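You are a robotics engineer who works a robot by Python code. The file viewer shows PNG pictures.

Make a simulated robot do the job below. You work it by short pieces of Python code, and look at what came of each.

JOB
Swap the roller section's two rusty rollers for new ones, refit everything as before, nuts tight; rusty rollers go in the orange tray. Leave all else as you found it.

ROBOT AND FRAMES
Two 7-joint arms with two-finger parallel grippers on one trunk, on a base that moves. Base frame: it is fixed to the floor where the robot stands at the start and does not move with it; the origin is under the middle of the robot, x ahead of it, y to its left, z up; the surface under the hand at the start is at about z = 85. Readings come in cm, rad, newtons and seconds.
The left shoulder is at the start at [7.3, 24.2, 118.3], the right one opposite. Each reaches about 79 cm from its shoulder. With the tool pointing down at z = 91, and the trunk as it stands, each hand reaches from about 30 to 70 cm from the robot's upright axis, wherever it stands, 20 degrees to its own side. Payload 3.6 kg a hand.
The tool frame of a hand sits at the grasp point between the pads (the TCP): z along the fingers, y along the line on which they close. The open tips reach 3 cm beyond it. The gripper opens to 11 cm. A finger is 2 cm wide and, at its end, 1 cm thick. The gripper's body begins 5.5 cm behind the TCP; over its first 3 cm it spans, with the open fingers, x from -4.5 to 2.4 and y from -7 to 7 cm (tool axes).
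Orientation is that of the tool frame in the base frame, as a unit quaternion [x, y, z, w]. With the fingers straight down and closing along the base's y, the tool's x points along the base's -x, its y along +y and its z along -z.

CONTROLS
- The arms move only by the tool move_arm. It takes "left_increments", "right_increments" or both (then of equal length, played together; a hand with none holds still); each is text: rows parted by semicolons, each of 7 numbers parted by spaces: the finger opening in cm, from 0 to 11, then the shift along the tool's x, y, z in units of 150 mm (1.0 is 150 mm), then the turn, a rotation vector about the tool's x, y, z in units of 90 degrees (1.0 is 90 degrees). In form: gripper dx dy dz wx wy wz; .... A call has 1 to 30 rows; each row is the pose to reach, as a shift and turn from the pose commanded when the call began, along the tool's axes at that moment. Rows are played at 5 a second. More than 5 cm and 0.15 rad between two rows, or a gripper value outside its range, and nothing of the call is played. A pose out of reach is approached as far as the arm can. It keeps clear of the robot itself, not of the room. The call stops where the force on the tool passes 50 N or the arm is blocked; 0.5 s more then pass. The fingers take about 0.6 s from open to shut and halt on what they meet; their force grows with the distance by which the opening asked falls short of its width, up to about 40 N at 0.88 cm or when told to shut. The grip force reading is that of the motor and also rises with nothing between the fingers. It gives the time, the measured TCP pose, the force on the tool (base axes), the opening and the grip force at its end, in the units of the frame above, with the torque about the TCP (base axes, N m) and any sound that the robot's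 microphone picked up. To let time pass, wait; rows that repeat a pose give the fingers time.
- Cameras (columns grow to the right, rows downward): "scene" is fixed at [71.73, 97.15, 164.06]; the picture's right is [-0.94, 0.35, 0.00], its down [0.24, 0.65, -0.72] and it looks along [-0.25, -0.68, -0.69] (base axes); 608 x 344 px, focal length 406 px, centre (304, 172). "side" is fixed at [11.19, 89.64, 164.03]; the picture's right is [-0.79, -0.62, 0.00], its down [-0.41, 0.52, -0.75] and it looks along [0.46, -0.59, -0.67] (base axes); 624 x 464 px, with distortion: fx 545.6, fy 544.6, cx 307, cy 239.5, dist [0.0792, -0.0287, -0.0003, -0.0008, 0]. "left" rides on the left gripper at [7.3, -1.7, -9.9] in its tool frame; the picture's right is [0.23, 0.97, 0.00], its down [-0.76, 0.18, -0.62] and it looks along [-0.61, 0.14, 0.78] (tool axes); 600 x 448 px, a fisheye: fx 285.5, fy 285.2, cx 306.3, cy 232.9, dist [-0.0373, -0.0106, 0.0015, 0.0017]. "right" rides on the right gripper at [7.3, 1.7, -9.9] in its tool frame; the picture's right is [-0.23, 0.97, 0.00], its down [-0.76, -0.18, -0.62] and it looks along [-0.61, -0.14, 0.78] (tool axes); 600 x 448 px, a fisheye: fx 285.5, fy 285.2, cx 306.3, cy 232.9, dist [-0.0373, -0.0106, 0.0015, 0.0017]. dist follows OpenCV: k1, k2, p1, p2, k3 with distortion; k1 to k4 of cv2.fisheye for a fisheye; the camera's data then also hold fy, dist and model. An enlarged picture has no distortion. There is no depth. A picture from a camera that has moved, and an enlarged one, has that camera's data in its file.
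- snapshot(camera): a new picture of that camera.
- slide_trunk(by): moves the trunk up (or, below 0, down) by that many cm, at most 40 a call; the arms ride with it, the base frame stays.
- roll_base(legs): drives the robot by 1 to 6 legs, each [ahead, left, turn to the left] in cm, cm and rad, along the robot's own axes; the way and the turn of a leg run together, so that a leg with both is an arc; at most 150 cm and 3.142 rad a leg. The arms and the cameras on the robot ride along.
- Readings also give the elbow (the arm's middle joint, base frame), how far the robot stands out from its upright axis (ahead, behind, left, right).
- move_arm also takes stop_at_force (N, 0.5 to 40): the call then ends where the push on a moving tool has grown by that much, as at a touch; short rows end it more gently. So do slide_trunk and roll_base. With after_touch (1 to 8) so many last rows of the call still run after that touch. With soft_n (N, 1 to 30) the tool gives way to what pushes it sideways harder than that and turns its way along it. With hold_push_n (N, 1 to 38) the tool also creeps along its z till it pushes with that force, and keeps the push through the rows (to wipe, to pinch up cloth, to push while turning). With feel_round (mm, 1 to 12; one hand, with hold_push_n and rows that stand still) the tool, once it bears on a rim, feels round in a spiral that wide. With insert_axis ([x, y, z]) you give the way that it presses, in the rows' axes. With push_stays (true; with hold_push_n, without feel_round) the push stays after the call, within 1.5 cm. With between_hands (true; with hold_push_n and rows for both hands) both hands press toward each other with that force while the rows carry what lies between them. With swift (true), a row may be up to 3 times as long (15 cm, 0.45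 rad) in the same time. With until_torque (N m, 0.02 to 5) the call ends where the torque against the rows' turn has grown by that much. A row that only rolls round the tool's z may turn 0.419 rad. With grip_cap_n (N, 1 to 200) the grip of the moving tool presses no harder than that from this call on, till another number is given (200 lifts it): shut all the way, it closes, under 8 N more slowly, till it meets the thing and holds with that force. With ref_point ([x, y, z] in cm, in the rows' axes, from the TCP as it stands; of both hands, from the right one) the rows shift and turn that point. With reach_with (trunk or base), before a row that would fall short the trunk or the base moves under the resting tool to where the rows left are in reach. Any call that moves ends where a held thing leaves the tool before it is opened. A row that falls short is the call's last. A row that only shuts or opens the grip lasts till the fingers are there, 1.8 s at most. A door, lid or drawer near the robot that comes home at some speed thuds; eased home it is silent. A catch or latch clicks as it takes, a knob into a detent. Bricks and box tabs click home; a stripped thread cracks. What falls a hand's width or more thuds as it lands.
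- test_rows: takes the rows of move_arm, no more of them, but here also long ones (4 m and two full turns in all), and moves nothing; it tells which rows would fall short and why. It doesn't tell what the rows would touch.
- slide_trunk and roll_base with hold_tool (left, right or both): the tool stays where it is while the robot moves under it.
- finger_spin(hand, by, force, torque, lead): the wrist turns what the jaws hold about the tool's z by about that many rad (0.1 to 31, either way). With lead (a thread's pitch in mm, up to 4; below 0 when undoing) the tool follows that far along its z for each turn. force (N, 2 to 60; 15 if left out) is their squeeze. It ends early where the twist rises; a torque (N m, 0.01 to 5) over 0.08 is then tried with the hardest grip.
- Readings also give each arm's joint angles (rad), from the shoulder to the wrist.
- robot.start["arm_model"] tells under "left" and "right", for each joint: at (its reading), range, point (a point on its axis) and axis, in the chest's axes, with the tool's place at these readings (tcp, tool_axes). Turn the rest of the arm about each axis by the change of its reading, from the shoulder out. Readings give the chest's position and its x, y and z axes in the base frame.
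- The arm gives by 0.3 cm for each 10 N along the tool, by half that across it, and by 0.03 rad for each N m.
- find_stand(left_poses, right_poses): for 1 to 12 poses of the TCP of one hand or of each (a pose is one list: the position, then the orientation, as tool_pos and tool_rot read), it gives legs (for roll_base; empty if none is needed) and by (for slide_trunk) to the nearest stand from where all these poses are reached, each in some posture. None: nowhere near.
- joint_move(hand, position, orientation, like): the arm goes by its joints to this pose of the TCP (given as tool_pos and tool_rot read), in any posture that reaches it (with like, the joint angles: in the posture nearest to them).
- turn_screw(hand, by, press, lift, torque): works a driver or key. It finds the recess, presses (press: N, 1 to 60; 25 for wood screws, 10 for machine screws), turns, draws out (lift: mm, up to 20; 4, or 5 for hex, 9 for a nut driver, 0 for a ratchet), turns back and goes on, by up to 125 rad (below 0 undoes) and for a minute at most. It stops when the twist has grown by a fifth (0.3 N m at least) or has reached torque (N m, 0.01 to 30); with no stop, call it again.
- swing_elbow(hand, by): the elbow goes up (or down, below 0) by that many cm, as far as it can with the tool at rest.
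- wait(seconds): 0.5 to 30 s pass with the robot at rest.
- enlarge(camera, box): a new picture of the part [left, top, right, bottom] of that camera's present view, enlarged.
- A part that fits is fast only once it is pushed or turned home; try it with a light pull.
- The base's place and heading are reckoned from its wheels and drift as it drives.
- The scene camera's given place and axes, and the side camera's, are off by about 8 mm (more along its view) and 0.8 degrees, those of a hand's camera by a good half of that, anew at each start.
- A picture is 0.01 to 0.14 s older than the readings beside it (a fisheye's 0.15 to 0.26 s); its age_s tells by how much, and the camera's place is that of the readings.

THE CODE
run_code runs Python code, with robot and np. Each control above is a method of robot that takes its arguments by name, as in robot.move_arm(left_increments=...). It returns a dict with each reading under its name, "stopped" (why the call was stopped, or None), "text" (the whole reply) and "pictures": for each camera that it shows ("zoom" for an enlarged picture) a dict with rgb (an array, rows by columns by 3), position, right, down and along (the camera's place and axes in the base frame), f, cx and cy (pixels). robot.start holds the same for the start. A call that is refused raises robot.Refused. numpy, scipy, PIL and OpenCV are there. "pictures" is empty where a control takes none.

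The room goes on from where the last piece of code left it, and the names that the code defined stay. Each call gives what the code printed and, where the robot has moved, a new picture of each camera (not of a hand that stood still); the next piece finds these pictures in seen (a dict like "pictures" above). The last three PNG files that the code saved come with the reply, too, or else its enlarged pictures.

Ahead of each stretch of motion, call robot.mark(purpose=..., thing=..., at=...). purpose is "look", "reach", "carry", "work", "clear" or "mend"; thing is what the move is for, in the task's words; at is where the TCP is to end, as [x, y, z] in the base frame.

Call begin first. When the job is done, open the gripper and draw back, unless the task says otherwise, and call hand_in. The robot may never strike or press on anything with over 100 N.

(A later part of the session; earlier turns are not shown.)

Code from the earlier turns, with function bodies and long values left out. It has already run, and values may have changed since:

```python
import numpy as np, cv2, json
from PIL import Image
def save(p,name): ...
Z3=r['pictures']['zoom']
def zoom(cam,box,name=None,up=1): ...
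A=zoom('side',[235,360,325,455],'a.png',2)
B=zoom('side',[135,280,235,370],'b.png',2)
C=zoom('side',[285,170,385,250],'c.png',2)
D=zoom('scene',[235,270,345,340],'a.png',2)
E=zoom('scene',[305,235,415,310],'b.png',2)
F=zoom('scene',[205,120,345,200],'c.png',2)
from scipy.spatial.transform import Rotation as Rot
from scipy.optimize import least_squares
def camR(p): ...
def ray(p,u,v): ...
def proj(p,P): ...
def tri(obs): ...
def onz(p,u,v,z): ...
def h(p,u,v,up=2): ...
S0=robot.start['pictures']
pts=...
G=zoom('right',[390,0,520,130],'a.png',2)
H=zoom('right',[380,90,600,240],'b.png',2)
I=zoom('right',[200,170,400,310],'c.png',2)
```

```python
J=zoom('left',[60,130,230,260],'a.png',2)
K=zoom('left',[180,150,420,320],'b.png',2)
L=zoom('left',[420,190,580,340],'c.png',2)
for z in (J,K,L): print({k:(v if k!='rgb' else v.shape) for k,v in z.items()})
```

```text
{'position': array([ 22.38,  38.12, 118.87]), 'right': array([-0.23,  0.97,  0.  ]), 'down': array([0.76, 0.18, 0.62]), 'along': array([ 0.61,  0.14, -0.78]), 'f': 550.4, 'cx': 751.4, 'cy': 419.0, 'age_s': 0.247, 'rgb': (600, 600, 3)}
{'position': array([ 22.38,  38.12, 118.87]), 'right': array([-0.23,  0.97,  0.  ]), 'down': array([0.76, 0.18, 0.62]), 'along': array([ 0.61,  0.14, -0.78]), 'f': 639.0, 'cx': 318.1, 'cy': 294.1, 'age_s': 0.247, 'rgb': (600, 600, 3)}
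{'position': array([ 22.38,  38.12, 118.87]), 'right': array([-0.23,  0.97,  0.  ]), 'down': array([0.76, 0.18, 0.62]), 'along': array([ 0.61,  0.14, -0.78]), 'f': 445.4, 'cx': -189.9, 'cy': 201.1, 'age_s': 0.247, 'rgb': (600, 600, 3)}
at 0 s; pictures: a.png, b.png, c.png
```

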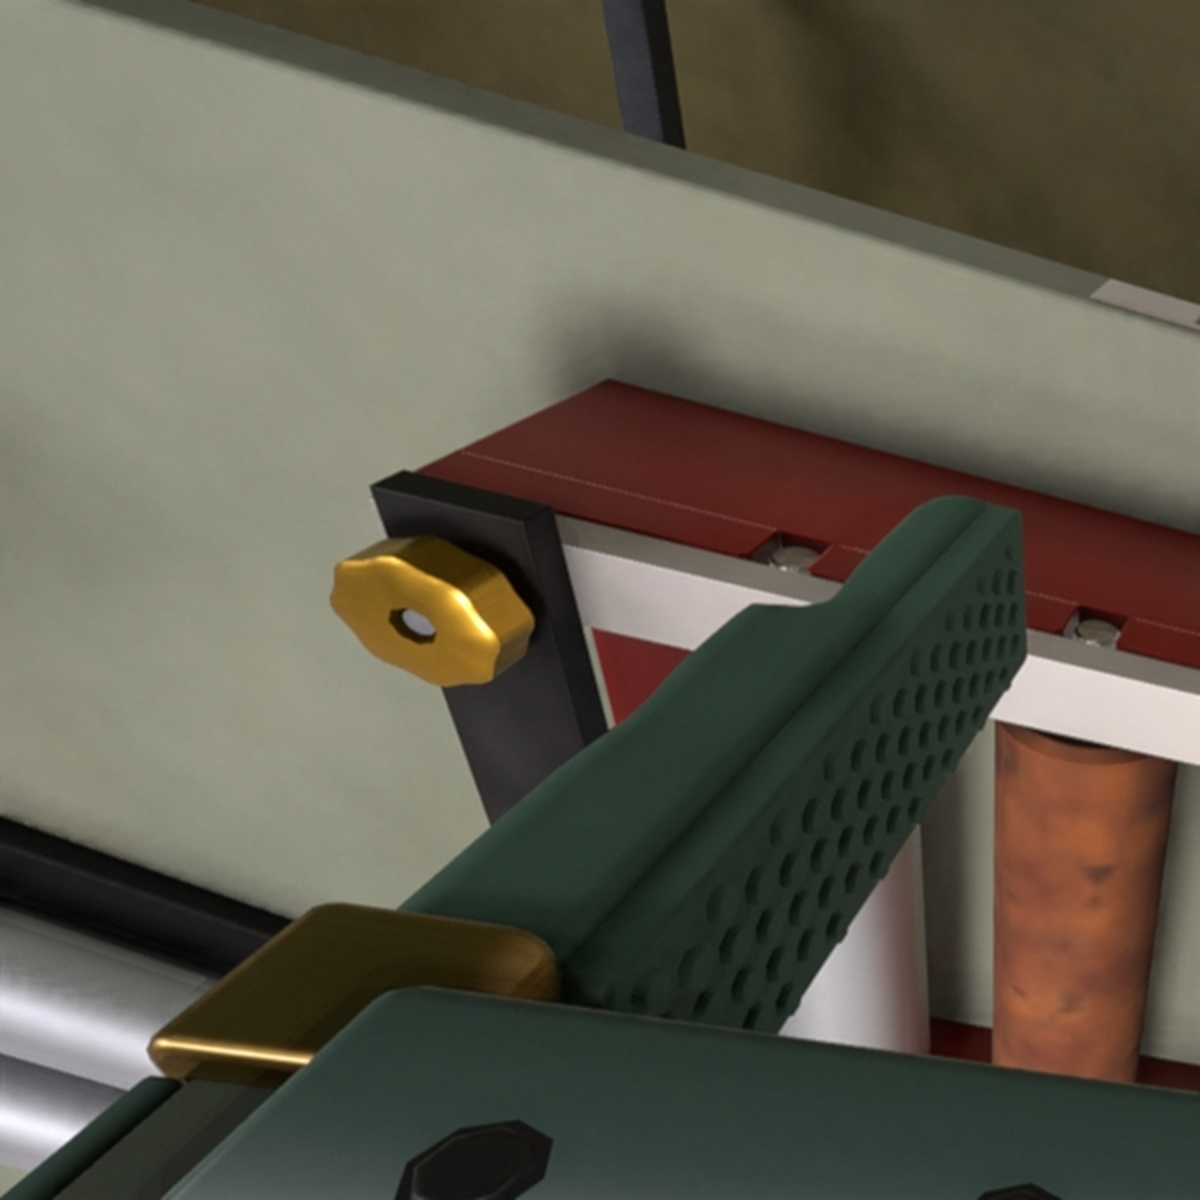

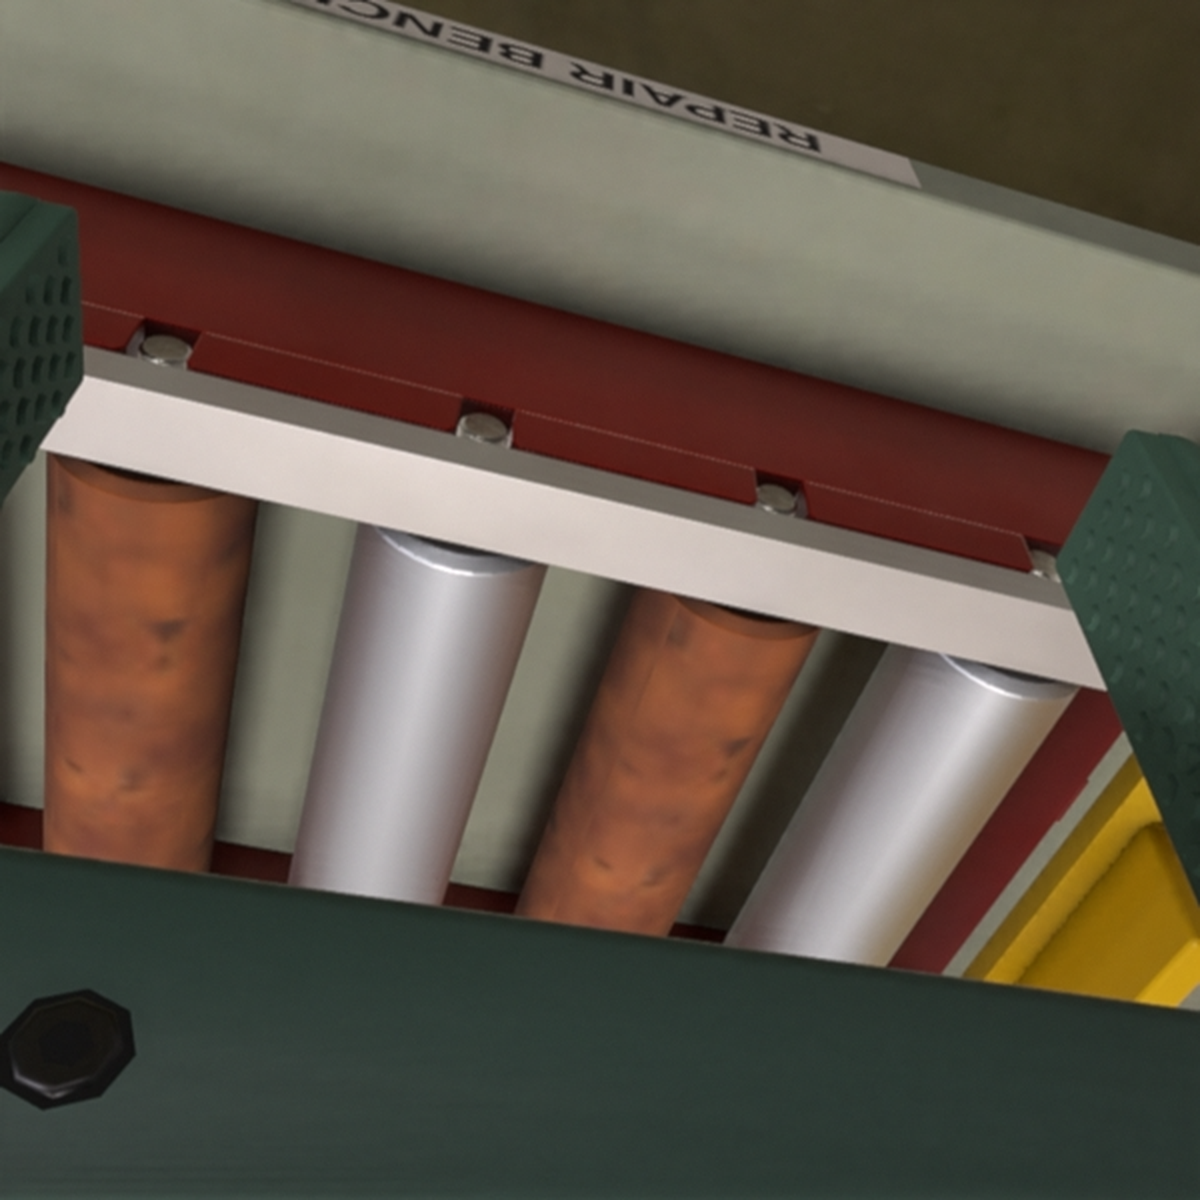

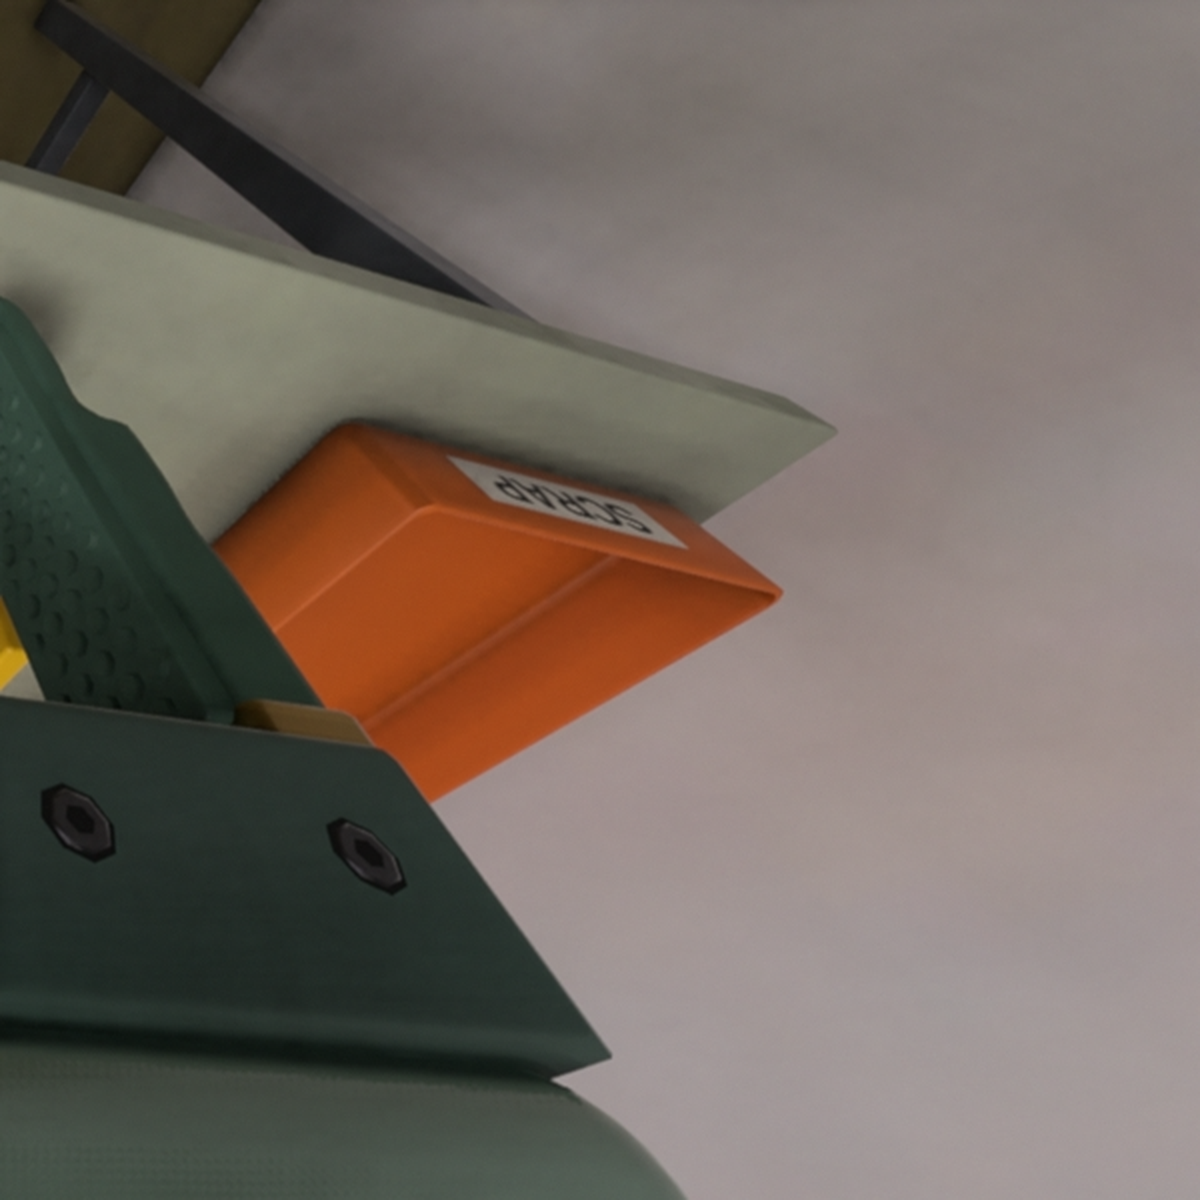

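```python
M1=zoom('side',[375,250,465,345],'a.png',2)
M2=zoom('side',[410,60,510,155],'b.png',2)
M3=zoom('scene',[235,20,335,90],'c.png',2)
```

```text
at 0 s; pictures: a.png, b.png, c.png
```

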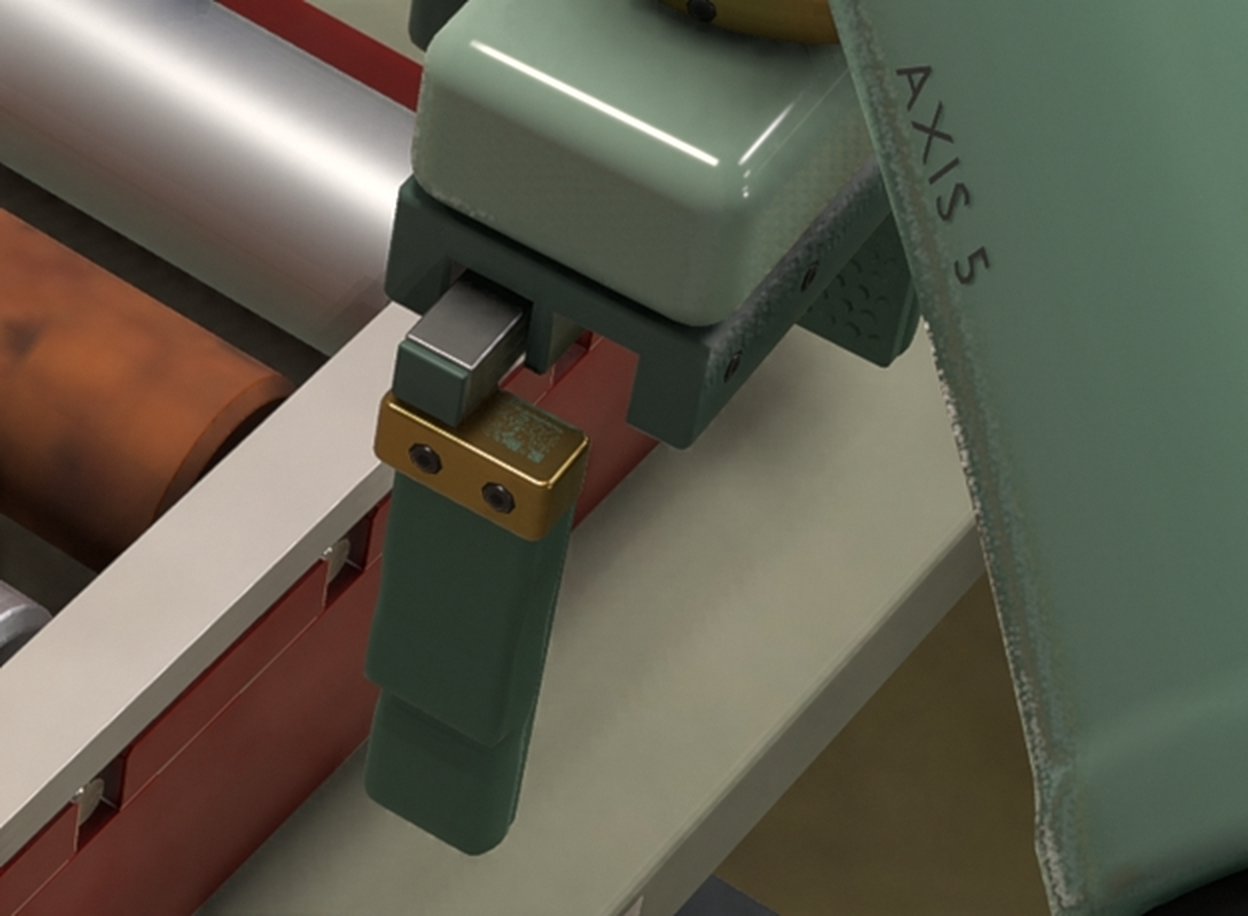

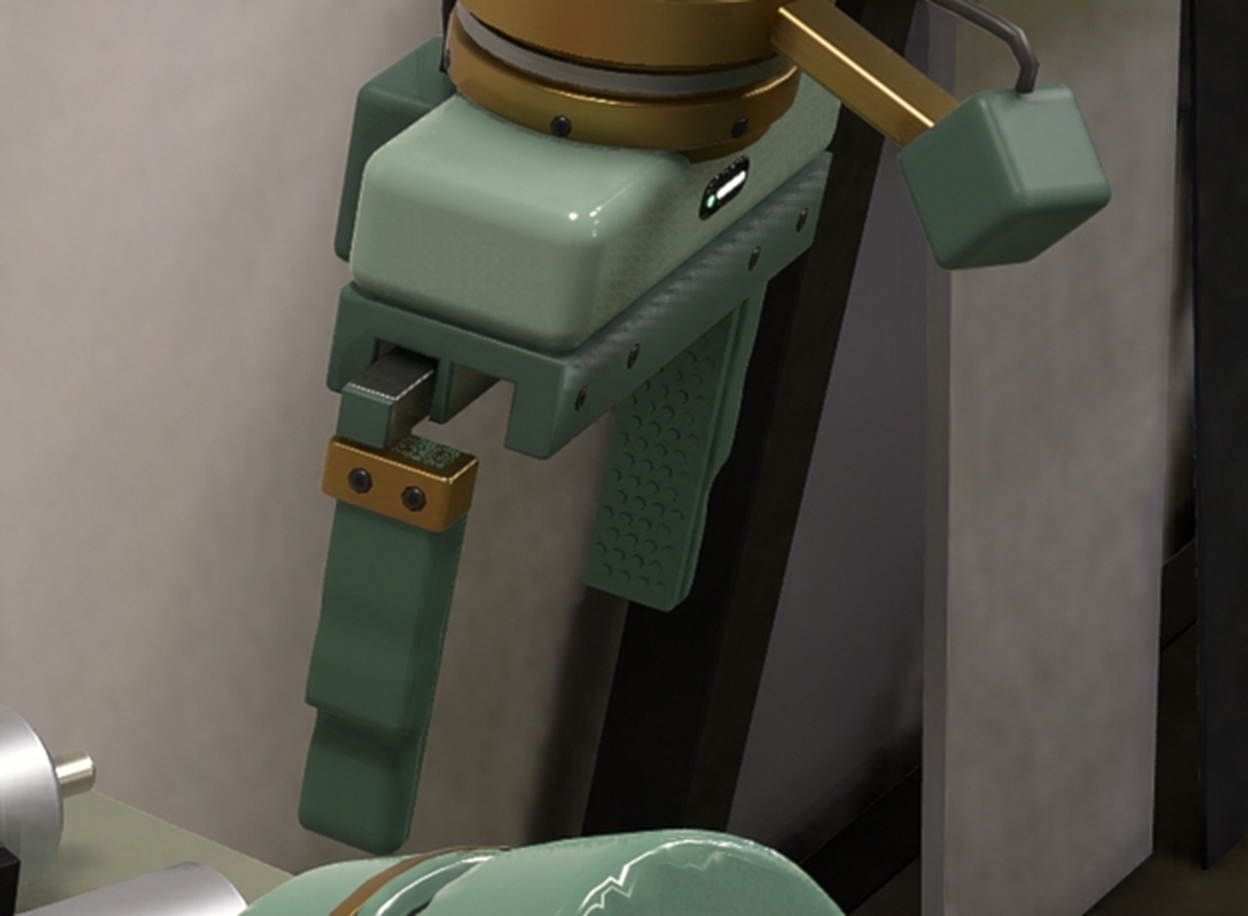

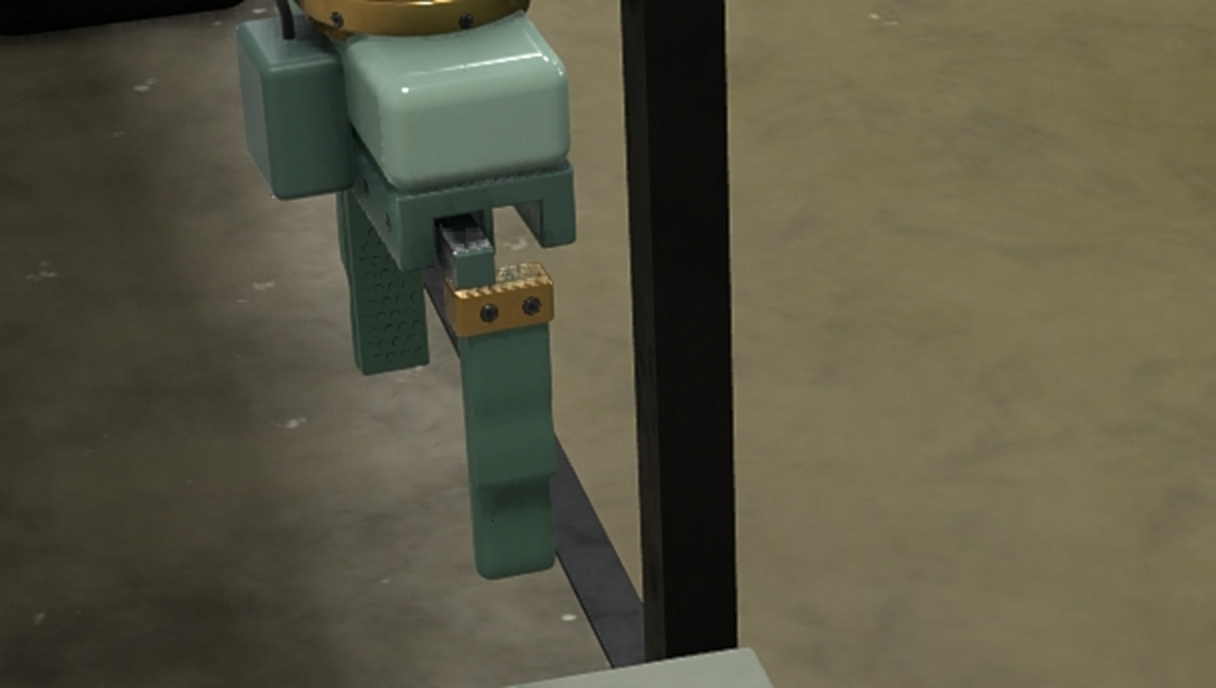

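```python
M4=zoom('scene',[360,100,460,180],'a.png',2)
M5=zoom('scene',[140,90,260,170],'b.png',2)
M6=zoom('side',[0,340,230,464],'c.png',2)
```

```text
at 0 s; pictures: a.png, b.png, c.png
```

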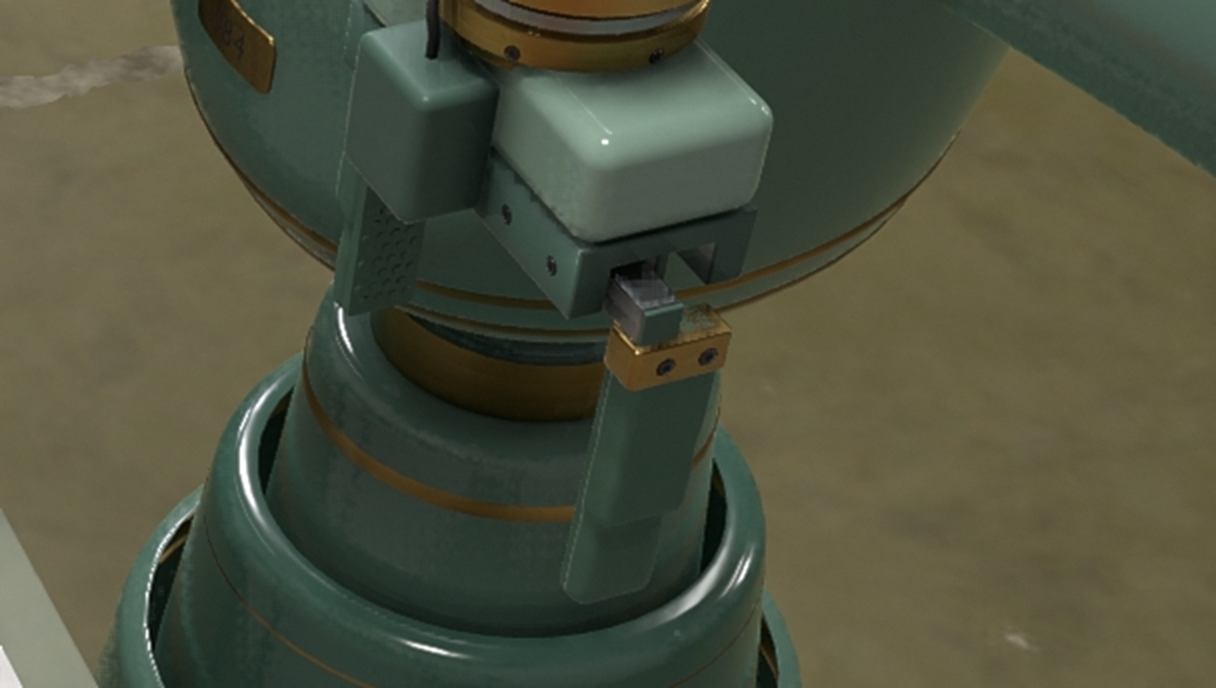

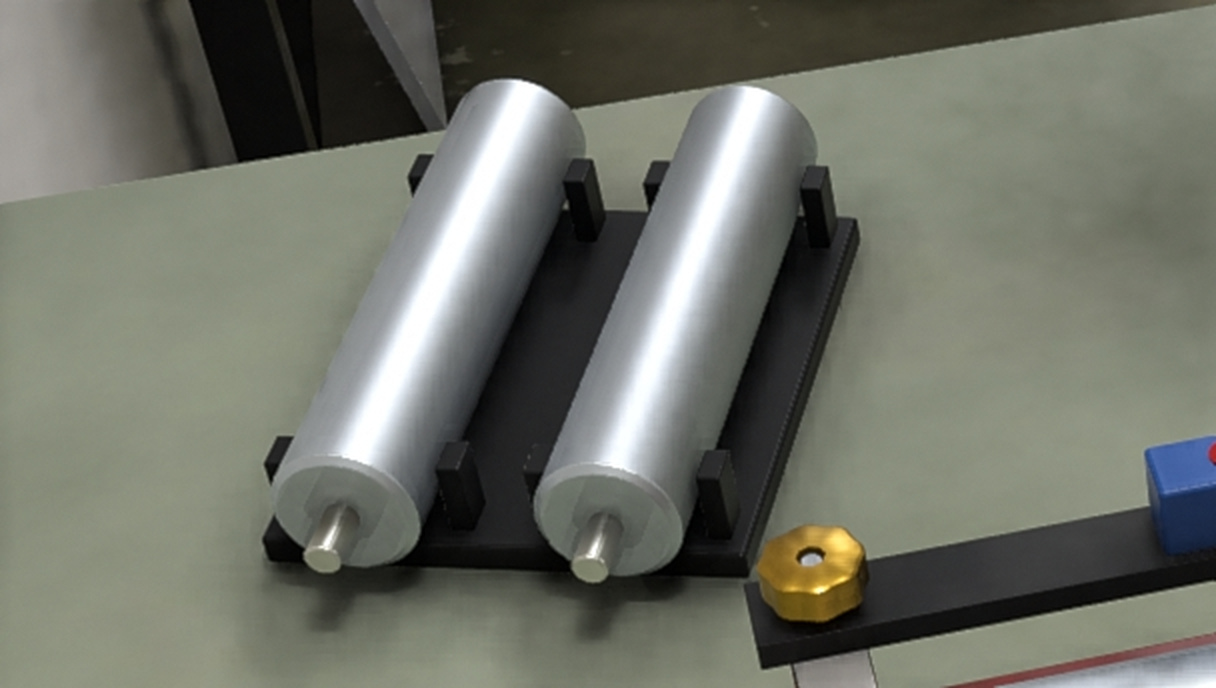

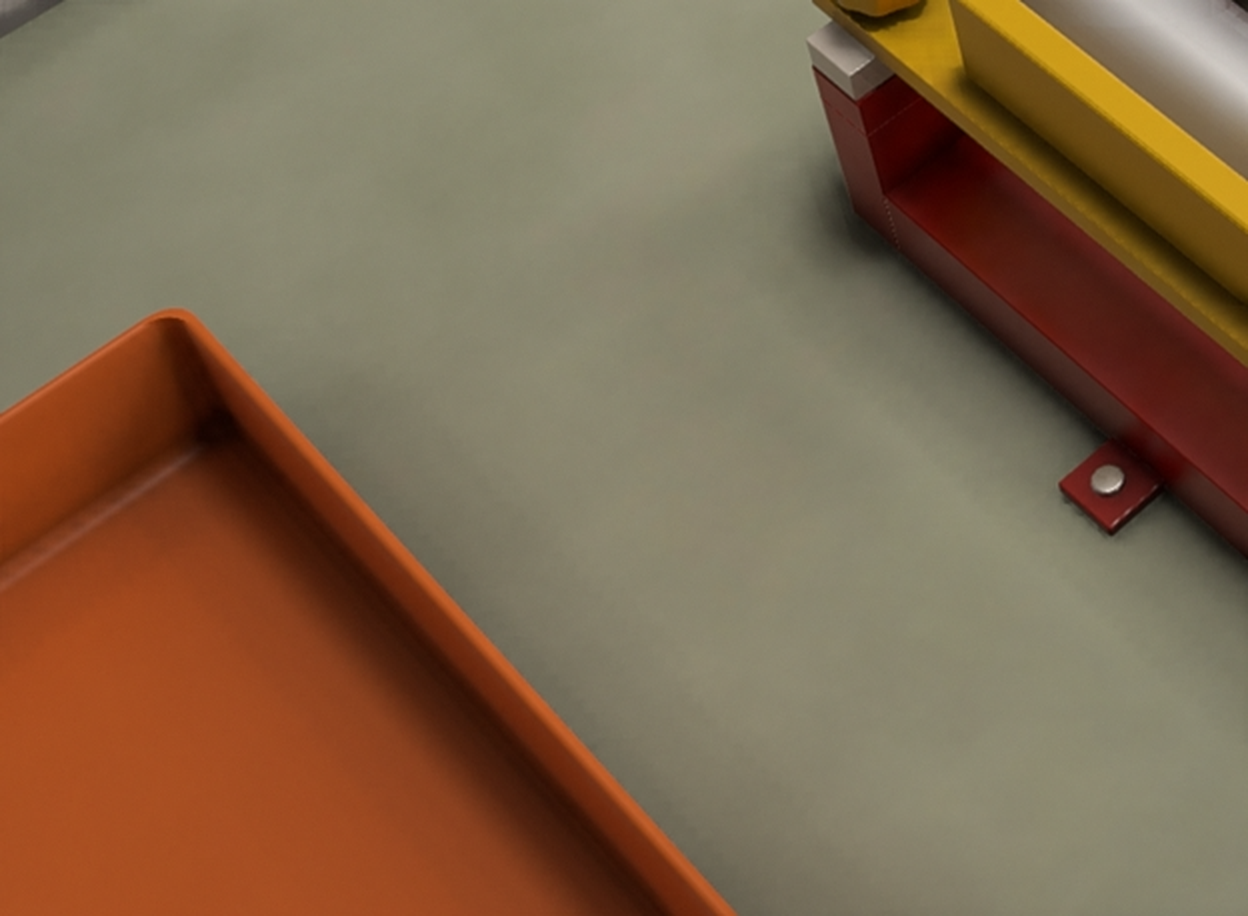

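```python
def pose(r,hand): return np.array(r[hand+'_tool_pos'],float),Rot.from_quat(r[hand+'_tool_rot']).as_matrix()
def corr(p,c):
    q=dict(p); R=camR(p); q['position']=np.array(p['position'])+R@c[:3]
    R2=R@Rot.from_rotvec(c[3:]).as_matrix(); q['right'],q['down'],q['along']=R2.T
    return q
st=robot.start
TL=pose(st,'left')+(10.98,); TR=pose(st,'right')+(10.98,)
# model parameters
P0=dict(x0=52.5,y0=38.3,yaw=-0.07,zt=85.2,sx=12.7,sy=20.0,zs=96.3,fx=13.9,fy=22.4,stw=1.05,sty=22.4,zst=93.8,zr=93.0,
        bx=14.8,bw=1.5,zy=94.6,zb=94.8,finx=8.3,finw=0.6,zf=98.6,zred=97.5,lug=24,zlug=85.8,
        fa=0.55,fb=1.6,fc=-4.5,s1=3.0,s2=5.0,sxx=2.3,sxm=2.3,sz=-6.5)
def W(m,x,y,z):
    c,s=np.cos(m['yaw']),np.sin(m['yaw']); return np.array([m['x0']+c*x-s*y,m['y0']+s*x+c*y,z])
def T(t,x,y,z): return t[0]+t[1]@np.array([x,y,z])
OBS=[]
def ob(cam,o,fn,sig=1.0,name=''): OBS.append((cam,o,fn,sig,name))
stud=lambda i:(lambda m:W(m,[-1,1,1,-1][i-1]*m['sx'],[1,1,-1,-1][i-1]*m['sy'],m['zs']))
ob('side',h(A,573,323),stud(1));ob('scene',h(E,824,228),stud(1))
ob('side',h(B,408,239),stud(2));ob('scene',h(D,271,233),stud(2))
ob('side',h(C,489,271),stud(3));ob('scene',h(F,166,302),stud(3))
ob('scene',h(F,990,144),stud(4));ob('right',h(G,344,704),stud(4));ob('right',h(H,487,586),stud(4));ob('left',h(J,418,621),stud(4))
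red=lambda m:W(m,0,-m['sy'],m['zred'])
ob('side',h(C,1062,522),red);ob('scene',h(F,586,194),red);ob('right',h(G,247,1174),red);ob('right',h(H,405,979),red)
f=lambda m:W(m,-m['fx'],m['fy'],m['zt']); ob('side',h(A,546,870),f);ob('scene',h(E,855,582),f)
f=lambda m:W(m,m['fx'],m['fy'],m['zt']); ob('side',h(B,363,714),f,2);ob('scene',h(D,289,641),f)
f=lambda m:W(m,-m['fx'],-m['fy'],m['zt']); ob('left',h(J,609,378),f);ob('right',h(G,104,737),f);ob('right',h(H,287,615),f)
f=lambda m:W(m,-m['sx']-m['stw'],m['sty'],m['zst']); ob('side',h(A,517,573),f);ob('scene',h(E,899,378),f)
f=lambda m:W(m,-m['sx']+m['stw'],m['sty'],m['zst']); ob('side',h(A,413,487),f);ob('scene',h(E,809,400),f)
f=lambda m:W(m,m['sx']+m['stw'],m['sty'],m['zst']); ob('side',h(B,277,401),f);ob('scene',h(D,253,433),f)
f=lambda m:W(m,m['sx']-m['stw'],m['sty'],m['zst']); ob('side',h(B,356,462),f);ob('scene',h(D,367,403),f)
f=lambda m:W(m,-m['sx']-m['stw'],-m['sty'],m['zst']); ob('right',h(G,209,691),f);ob('right',h(H,374,574),f)
f=lambda m:W(m,-m['sx']+m['stw'],-m['sty'],m['zst']); ob('right',h(G,196,789),f);ob('right',h(H,363,656),f)
f=lambda m:W(m,-m['sx']-m['stw'],m['sty'],m['zr']); ob('side',h(A,519,616),f);ob('scene',h(E,896,408),f)
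f=lambda m:W(m,m['sx']-m['stw'],m['sty'],m['zr']); ob('side',h(B,366,507),f);ob('scene',h(D,370,433),f)
f=lambda m:W(m,-m['bx'],m['sy']+m['bw'],m['zy']); ob('side',h(A,612,531),f);ob('scene',h(E,929,304),f)
f=lambda m:W(m,-m['bx'],m['sy']-m['bw'],m['zy']); ob('side',h(A,748,401),f)
f=lambda m:W(m,m['bx'],m['sy']+m['bw'],m['zy']); ob('side',h(B,279,295),f);ob('scene',h(D,188,375),f)
f=lambda m:W(m,m['bx'],m['sy']-m['bw'],m['zy']); ob('scene',h(D,159,238),f)
f=lambda m:W(m,m['bx'],-m['sy']+m['bw'],m['zb']); ob('side',h(C,352,334),f);ob('scene',h(F,115,388),f)
f=lambda m:W(m,m['bx'],-m['sy']-m['bw'],m['zb']); ob('scene',h(F,100,326),f)
f=lambda m:W(m,m['bx'],-m['sy']+m['bw'],m['zst']); ob('side',h(C,352,375),f);ob('scene',h(F,117,411),f)
f=lambda m:W(m,-m['bx'],-m['sy']+m['bw'],m['zb']); ob('scene',h(F,1066,200),f);ob('right',h(G,387,595),f);ob('right',h(H,523,496),f);ob('left',h(J,524,522),f)
f=lambda m:W(m,-m['bx'],-m['sy']-m['bw'],m['zb']); ob('right',h(G,272,624),f);ob('left',h(J,370,487),f)
f=lambda m:W(m,-m['bx'],-m['sy']+m['bw'],m['zst']); ob('scene',h(F,1064,223),f);ob('left',h(J,553,506),f)
f=lambda m:W(m,-m['finx'],m['sy']+m['finw'],m['zf']); ob('side',h(A,329,84),f,2);ob('scene',h(E,650,233),f,2)
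f=lambda m:W(m,m['finx'],m['sy']+m['finw'],m['zf']); ob('side',h(B,534,303),f,2);ob('scene',h(D,501,130),f,2)
f=lambda m:W(m,0,m['lug'],m['zlug']); ob('side',h(M6,1107,479),f);ob('scene',h(D,965,492),f)
f=lambda m:W(m,0,-m['lug'],m['zlug']); ob('right',h(G,52,1111),f);ob('right',h(H,243,926),f)
NSEC=len(OBS)
def fs(t,sx,sy=1): return lambda m:T(t,sx*m['fa'],sy*(t[2]/2+m['fb']),m['fc'])
ob('side',h(M1,425,458),fs(TL,-1));ob('side',h(M1,498,497),fs(TL,1));ob('scene',h(M4,665,367),fs(TL,-1));ob('scene',h(M4,708,357),fs(TL,1))
ob('side',h(M2,360,480),fs(TR,-1));ob('side',h(M2,414,497),fs(TR,1));ob('scene',h(M3,489,312),fs(TR,-1));ob('scene',h(M3,531,305),fs(TR,1))
def bs(t,k,side=1): return lambda m:T(t,side*m['sxx'],np.sign(k)*m['s%d'%abs(k)],m['sz'])
ob('side',h(M1,733,366),bs(TL,2));ob('side',h(M1,810,274),bs(TL,1))
for k,(u,v) in zip((2,1,-1,-2),((581,397),(632,355),(753,258),(802,219))): ob('side',h(M2,u,v),bs(TR,k))
ob('scene',h(M4,551,265),bs(TL,2,-1));ob('scene',h(M4,507,214),bs(TL,1,-1));ob('scene',h(M3,387,218),bs(TR,2,-1));ob('scene',h(M3,365,188),bs(TR,1,-1))
for k,(u,v) in zip((-2,-1,1,2),((100,298),(191,323),(432,348),(490,344))): ob('left',(S0['left'],u,v),bs(TL,k),2)
for k,(u,v) in zip((-2,-1,1,2),((151,335),(209,334),(411,307),(488,287))): ob('right',(S0['right'],u,v),bs(TR,k),2)
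def tip(t,sx,sy): return lambda m:T(t,sx*1.0,sy*t[2]/2,3.0)
ob('side',h(M2,584,586),tip(TR,-1,-1),3);ob('side',h(M2,668,611),tip(TR,1,-1),3);ob('scene',h(M3,364,375),tip(TR,-1,-1),3);ob('scene',h(M3,429,364),tip(TR,1,-1),3)
ob('right',h(I,100,386),tip(TR,1,-1),4);ob('right',h(I,180,540),tip(TR,-1,-1),4)
ob('left',h(K,77,209),tip(TL,1,-1),4);ob('left',h(K,84,377),tip(TL,-1,-1),4);ob('left',h(K,1128,431),tip(TL,1,1),4);ob('left',h(K,1057,568),tip(TL,-1,1),4)
CAMS=['scene','side','left','right']
def solve(P0,OBS,extra=None):
    keys=list(P0)
    def unpack(x): return dict(zip(keys,x[:len(keys)])),{c:x[len(keys)+6*i:len(keys)+6*i+6] for i,c in enumerate(CAMS)}
    def res(x):
        m,cc=unpack(x); r=[]
        for cam,(p,u,v),fn,sig,name in OBS:
            q=p(m) if callable(p) else p
            r+=list((proj(corr(q,cc[cam]),fn(m))[0]-[u,v])/sig)
        for c in CAMS:
            k=1 if c in('scene','side') else .55
            r+=list(cc[c][:3]/(np.array([.6,.6,1.0])*k))+list(cc[c][3:]/(0.010*k))
        r+=[(m[k]-P0[k])/5 for k in keys]
        if extra: r+=extra(m)
        return np.array(r)
    s=least_squares(res,np.r_[[P0[k] for k in keys],np.zeros(24)],loss='soft_l1',x_scale='jac')
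    m,cc=unpack(s.x); cov=np.linalg.pinv(s.jac.T@s.jac); sd=dict(zip(keys,np.sqrt(np.diag(cov))))
    return m,cc,s.fun[:2*len(OBS)].reshape(-1,2),sd
m,cc,rr,sd=solve(P0,OBS)
print({k:(round(v,3),round(sd[k],3)) for k,v in m.items()})
for c in CAMS: print(c,cc[c][:3],np.degrees(cc[c][3:]))
print(np.sqrt((rr**2).mean())); print([(i,OBS[i][0],rr[i]) for i in range(len(OBS)) if np.abs(rr[i]).max()>1.5])
```

```text
{'x0': (np.float64(53.139), np.float64(0.04)), 'y0': (np.float64(37.871), np.float64(0.062)), 'yaw': (np.float64(-0.058), np.float64(0.001)), 'zt': (np.float64(84.965), np.float64(0.104)), 'sx': (np.float64(12.866), np.float64(0.024)), 'sy': (np.float64(20.467), np.float64(0.022)), 'zs': (np.float64(96.214), np.float64(0.082)), 'fx': (np.float64(14.049), np.float64(0.031)), 'fy': (np.float64(22.942), np.float64(0.035)), 'stw': (np.float64(1.073), np.float64(0.013)), 'sty': (np.float64(22.943), np.float64(0.028)), 'zst': (np.float64(93.611), np.float64(0.084)), 'zr': (np.float64(92.458), np.float64(0.094)), 'bx': (np.float64(14.915), np.float64(0.026)), 'bw': (np.float64(1.472), np.float64(0.013)), 'zy': (np.float64(94.556), np.float64(0.088)), 'zb': (np.float64(94.57), np.float64(0.085)), 'finx': (np.float64(8.418), np.float64(0.041)), 'finw': (np.float64(0.494), np.float64(0.05)), 'zf': (np.float64(98.473), np.float64(0.108)), 'zred': (np.float64(97.261), np.float64(0.085)), 'lug': (np.float64(24.177), np.float64(0.057)), 'zlug': (np.float64(85.672), np.float64(0.134)), 'fa': (np.float64(0.55), np.float64(0.014)), 'fb': (np.float64(1.618), np.float64(0.071)), 'fc': (np.float64(-4.774), np.float64(0.072)), 's1': (np.float64(2.501), np.float64(0.027)), 's2': (np.float64(4.571), np.float64(0.034)), 'sxx': (np.float64(2.316), np.float64(0.028)), 'sxm': (np.float64(2.3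), np.float64(5.0)), 'sz': (np.float64(-6.329), np.float64(0.059))}
scene [ 0.43  0.21 -0.5 ] [ 0.28 -0.93 -0.21]
side [-0.21  0.26 -1.68] [ 0.18 -0.21 -0.25]
left [ 0.29 -0.17  1.11] [-0.06  0.09  0.15]
right [-0.42 -0.31 -0.31] [-0.05  0.13  0.28]
0.47857760175780484
[(25, 'side', array([-0.88, -2.31]))]
at 0 s; pictures: none, as the robot has not moved
```

```python
def cp(cam,p): return corr(p,cc[cam])
def hc(cam,p,u,v): return h(cp(cam,p),u,v)
def ortho(p,z,x0,x1,y0,y1,s=8):
    xs=np.arange(x1,x0,-1/s); ys=np.arange(y1,y0,-1/s)
    X,Y=np.meshgrid(xs,ys,indexing='ij'); P=np.c_[X.ravel(),Y.ravel(),np.full(X.size,z)]
    uv=proj(p,P).astype(np.float32)
    im=cv2.remap(np.asarray(p['rgb']).astype(np.uint8),uv[:,0].reshape(X.shape),uv[:,1].reshape(X.shape),cv2.INTER_CUBIC)
    im=np.ascontiguousarray(im)
    for x in range(int(np.ceil(x0/10))*10,int(x1),10):
        r=int((x1-x)*s); cv2.line(im,(0,r),(im.shape[1],r),(0,255,255),1); cv2.putText(im,str(x),(2,r-2),0,.45,(255,255,0),1)
    for y in range(int(np.ceil(y0/10))*10,int(y1),10):
        c=int((y1-y)*s); cv2.line(im,(c,0),(c,im.shape[0]),(0,255,255),1); cv2.putText(im,str(y),(c+2,12),0,.45,(255,255,0),1)
    return im
for cam,n in (('scene','a'),('side','b'),('left','c')):
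    Image.fromarray(ortho(cp(cam,S0[cam]),85,25,105,-40,130,7)).save(n+'.png')
print('new roller axle ends')
print(tri([hc('scene',M5,322,559),hc('side',Z3,153*2+1,177*2+1),hc('right',I,916,838)]))
print(tri([hc('scene',M5,590,568),hc('side',C,571,198),hc('right',I,1005,632)]))
print('tray corners')
for z in (90,91,92): print(z,onz(*hc('side',M6,175,305),z),onz(*hc('side',M6,735,915),z),onz(*hc('side',M6,0,412),z),onz(*hc('left',L,432,506),z),onz(*hc('left',L,783,594),z),onz(*hc('left',L,432,801),z))
print(onz(*hc('left',L,352,420),85),onz(*hc('side',M6,222,432),85.3),onz(*hc('left',L,838,430),85))
```

```text
new roller axle ends
(array([79.15,  1.94, 88.63]), [0.15, 0.18, 0.11])
(array([70.96,  5.57, 88.67]), [0.05, 0.04, 0.05])
tray corners
90 [77.85 76.53 90.  ] [50.42 77.95 90.  ] [78.45 81.65 90.  ] [42.29 80.05 90.  ] [ 43.6  101.51  90.  ] [ 64.44 100.49  90.  ]
91 [76.95 76.72 91.  ] [49.89 78.13 91.  ] [77.54 81.77 91.  ] [41.59 78.56 91.  ] [42.86 99.26 91.  ] [62.95 98.27 91.  ]
92 [76.05 76.91 92.  ] [49.35 78.3  92.  ] [76.63 81.89 92.  ] [40.89 77.07 92.  ] [42.11 97.   92.  ] [61.46 96.05 92.  ]
[41.67 79.14 85.  ] [76.82 77.29 85.3 ] [ 36.92 102.77  85.  ]
at 0 s; pictures: a.png, b.png, c.png
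```

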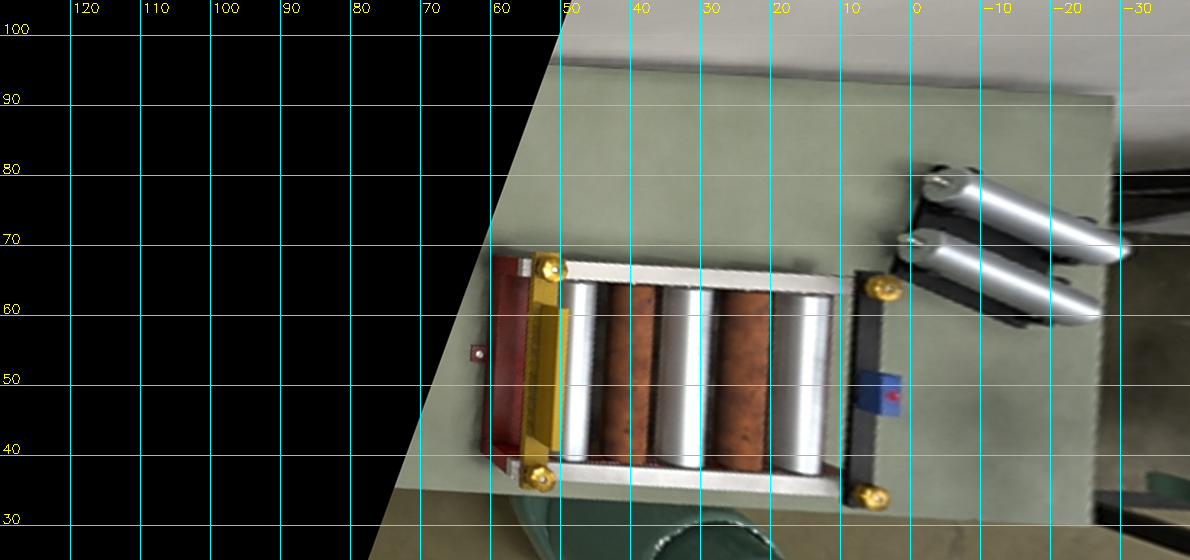

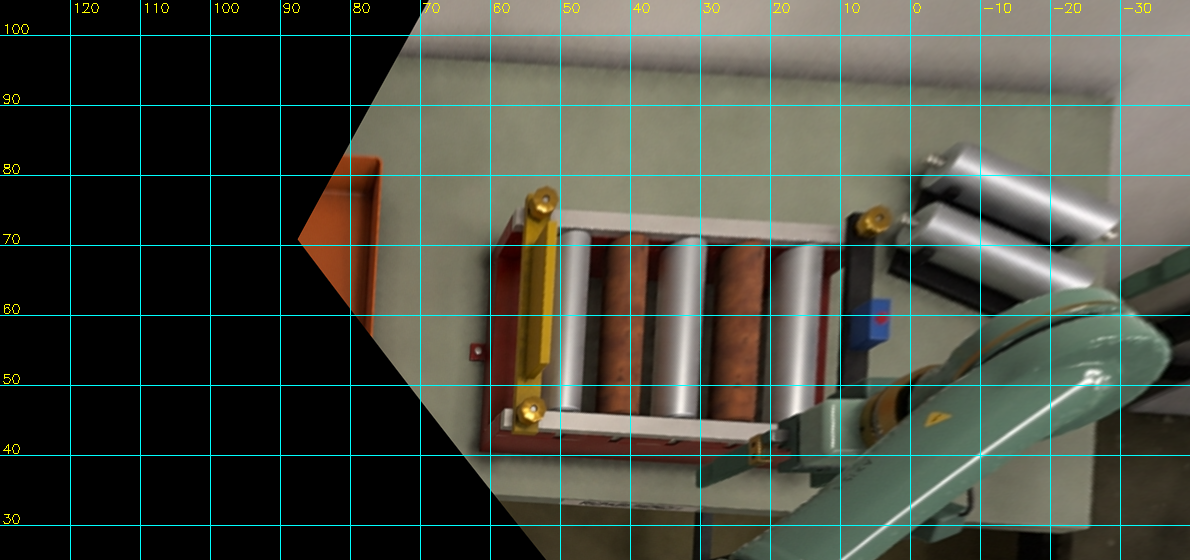

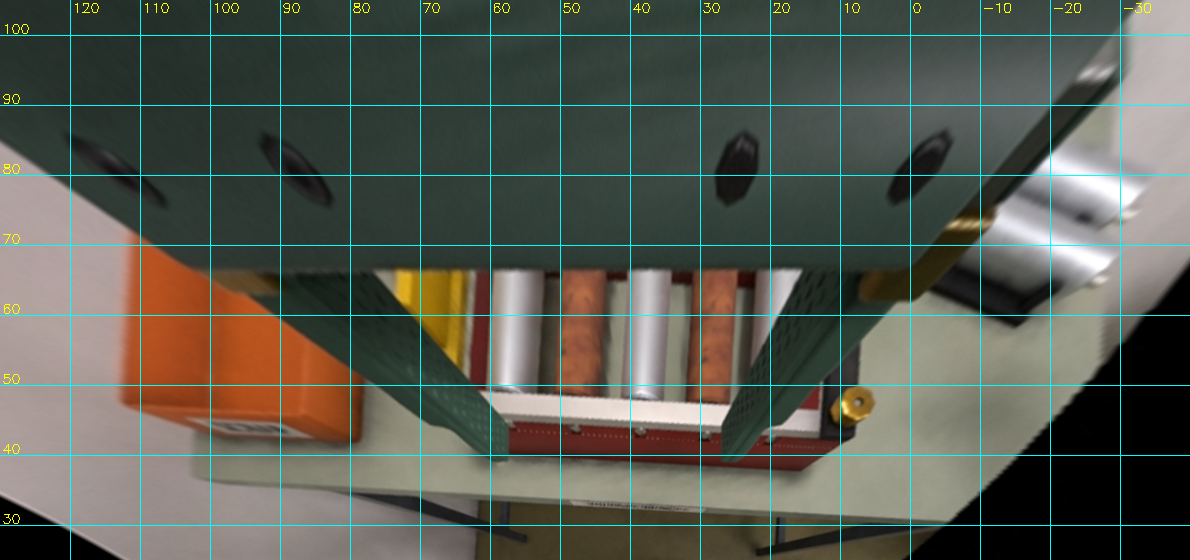

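```python
def Rdown(a):
    # fingers down, turned by a about base z from the start orientation (tool x = -base x)
    return Rot.from_euler('z',a).as_matrix()@np.diag([-1.,1,-1])
def PQ(p,R): return [float(x) for x in p]+[float(x) for x in Rot.from_matrix(R).as_quat()]
yw=m['yaw']
print('legs',onz(*hc('left',L,45,15),0),onz(*hc('left',J,660,140),0), onz(cp('side',S0['side']),457,405,0), onz(cp('left',S0['left']),163,57,0))
Lp=[PQ(W(m,-12.87,20.47,97.8),Rdown(yw)),PQ(W(m,12.87,20.47,97.8),Rdown(yw)),PQ([60,84,92],Rdown(yw)),PQ([60,93,92],Rdown(yw)),PQ(W(m,0,7.5,94),Rdown(yw)),PQ(W(m,0,-7.5,94),Rdown(yw))]
Rp=[PQ(W(m,-12.87,-20.47,97.8),Rdown(yw)),PQ(W(m,12.87,-20.47,97.8),Rdown(yw)),PQ([65.5,-6.8,90.5],Rdown(np.pi/2-.417)),PQ(W(m,0,7.5,94),Rdown(yw)),PQ(W(m,0,-7.5,94),Rdown(yw))]
r=robot.find_stand(left_poses=Lp,right_poses=Rp); print(r['text']); print({k:v for k,v in r.items() if k not in('text','pictures')})
r=robot.find_stand(left_poses=Lp,right_poses=Rp+[PQ([73.7,-10.4,90.5],Rdown(np.pi/2-.417))]); print(r['text'])
r=robot.find_stand(left_poses=Lp+[PQ(W(m,24,3.75,88.2),Rdown(yw-np.pi/2)),PQ(W(m,-12.87,3.75,95.6),Rdown(yw-np.pi/2))],right_poses=Rp+[PQ([73.7,-10.4,90.5],Rdown(np.pi/2-.417))]); print(r['text'])
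```

```text
legs [41.89 98.1   0.  ] [ 52.62 -32.83   0.  ] [ 33.97 -20.34   0.  ] [ 34.54 -21.2    0.  ]
legs: None
by: None
{'stopped': None, 'legs': None, 'by': None}
legs: None
by: None
legs: None
by: None
at 0 s; pictures: scene, side
```

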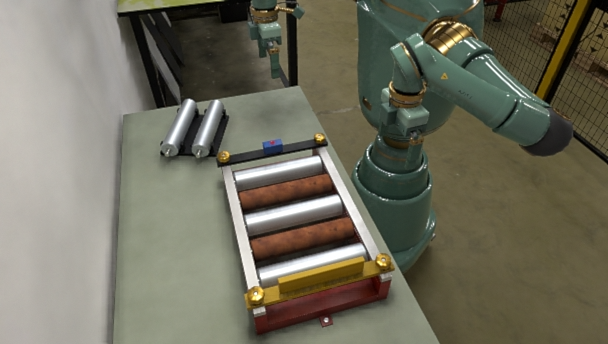

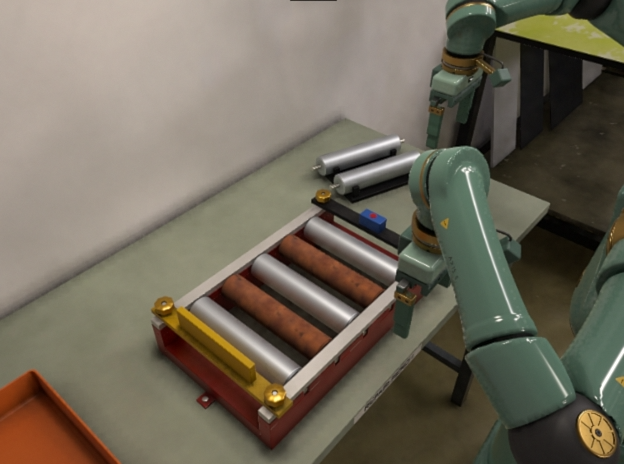

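```python
AM=st['arm_model']
def fk(hand,q,full=False):
    a=AM[hand]; R=np.eye(3); t=np.zeros(3); pts=[]; axs=[]
    for i in range(7):
        p=np.array(a['point'][i]); ax=np.array(a['axis'][i]); ax=ax/np.linalg.norm(ax)
        pts.append(R@p+t); axs.append(R@ax)
        Ri=Rot.from_rotvec(ax*(q[i]-a['at'][i])).as_matrix()
        t=R@(p-Ri@p)+t; R=R@Ri
    P=R@np.array(a['tcp'])+t; O=R@np.array(a['tool_axes']).T
    return (P,O,np.array(pts),np.array(axs)) if full else (P,O)
def chest(r): return np.array(r['chest position']),np.array(r['chest axes']).T
cpos,cR=chest(st)
for hd in('left','right'):
    P,O,pts,axs=fk(hd,st[hd+'_joint angles'],True); print(cpos+cR@P,st[hd+'_tool_pos']); print(cR@O); print(cpos+pts@cR.T)
def q(l=None,r=None):
    kw={}
    if l: kw['left_poses']=l
    if r: kw['right_poses']=r
    x=robot.find_stand(**kw); return x['legs'],x['by']
print(q(Lp[:2],Rp[:2]))
print(q(Lp[:2]))
print(q(Lp[:4]))
print(q(None,Rp[:2]))
print(q(None,Rp[:3]))
print(q(Lp[:2]+Lp[4:],Rp[:2]+Rp[3:]))
print(q(Lp,Rp[:2]+Rp[3:]))
```

```text
[ 29.69  39.9  108.88] [29.77, 39.94, 108.93]
[[-1.  0.  0.]
 [ 0.  1.  0.]
 [-0.  0. -1.]]
[[  7.28  17.34 118.18]
 [  7.28  24.15 118.18]
 [  6.74  33.45 117.29]
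 [  8.08  55.43 116.46]
 [ 16.14  52.01 120.57]
 [ 29.67  39.88 127.88]
 [ 29.67  39.89 122.38]]
[ 47.14   0.75 112.59] [47.2, 0.86, 112.66]
[[-1. -0.  0.]
 [-0.  1. -0.]
 [-0. -0. -1.]]
[[  7.28 -17.39 118.18]
 [  7.28 -24.2  118.19]
 [ 15.73 -25.58 121.96]
 [ 36.   -25.94 130.61]
 [ 41.29 -17.93 131.73]
 [ 47.13   0.77 131.6 ]
 [ 47.13   0.77 126.1 ]]
([[7.5, 30.0, 0.0]], -10.0)
([[15.0, 15.0, 0.0]], 0.0)
([[7.5, 45.0, 0.0]], -10.0)
([[7.5, 7.5, 0.0], [0.0, 0.0, 0.524]], 0.0)
([[7.5, 7.5, 0.0], [0.0, 0.0, 0.524]], 0.0)
([[15.0, 37.5, 0.0]], 20.0)
(None, None)
at 0 s; pictures: scene, side
```

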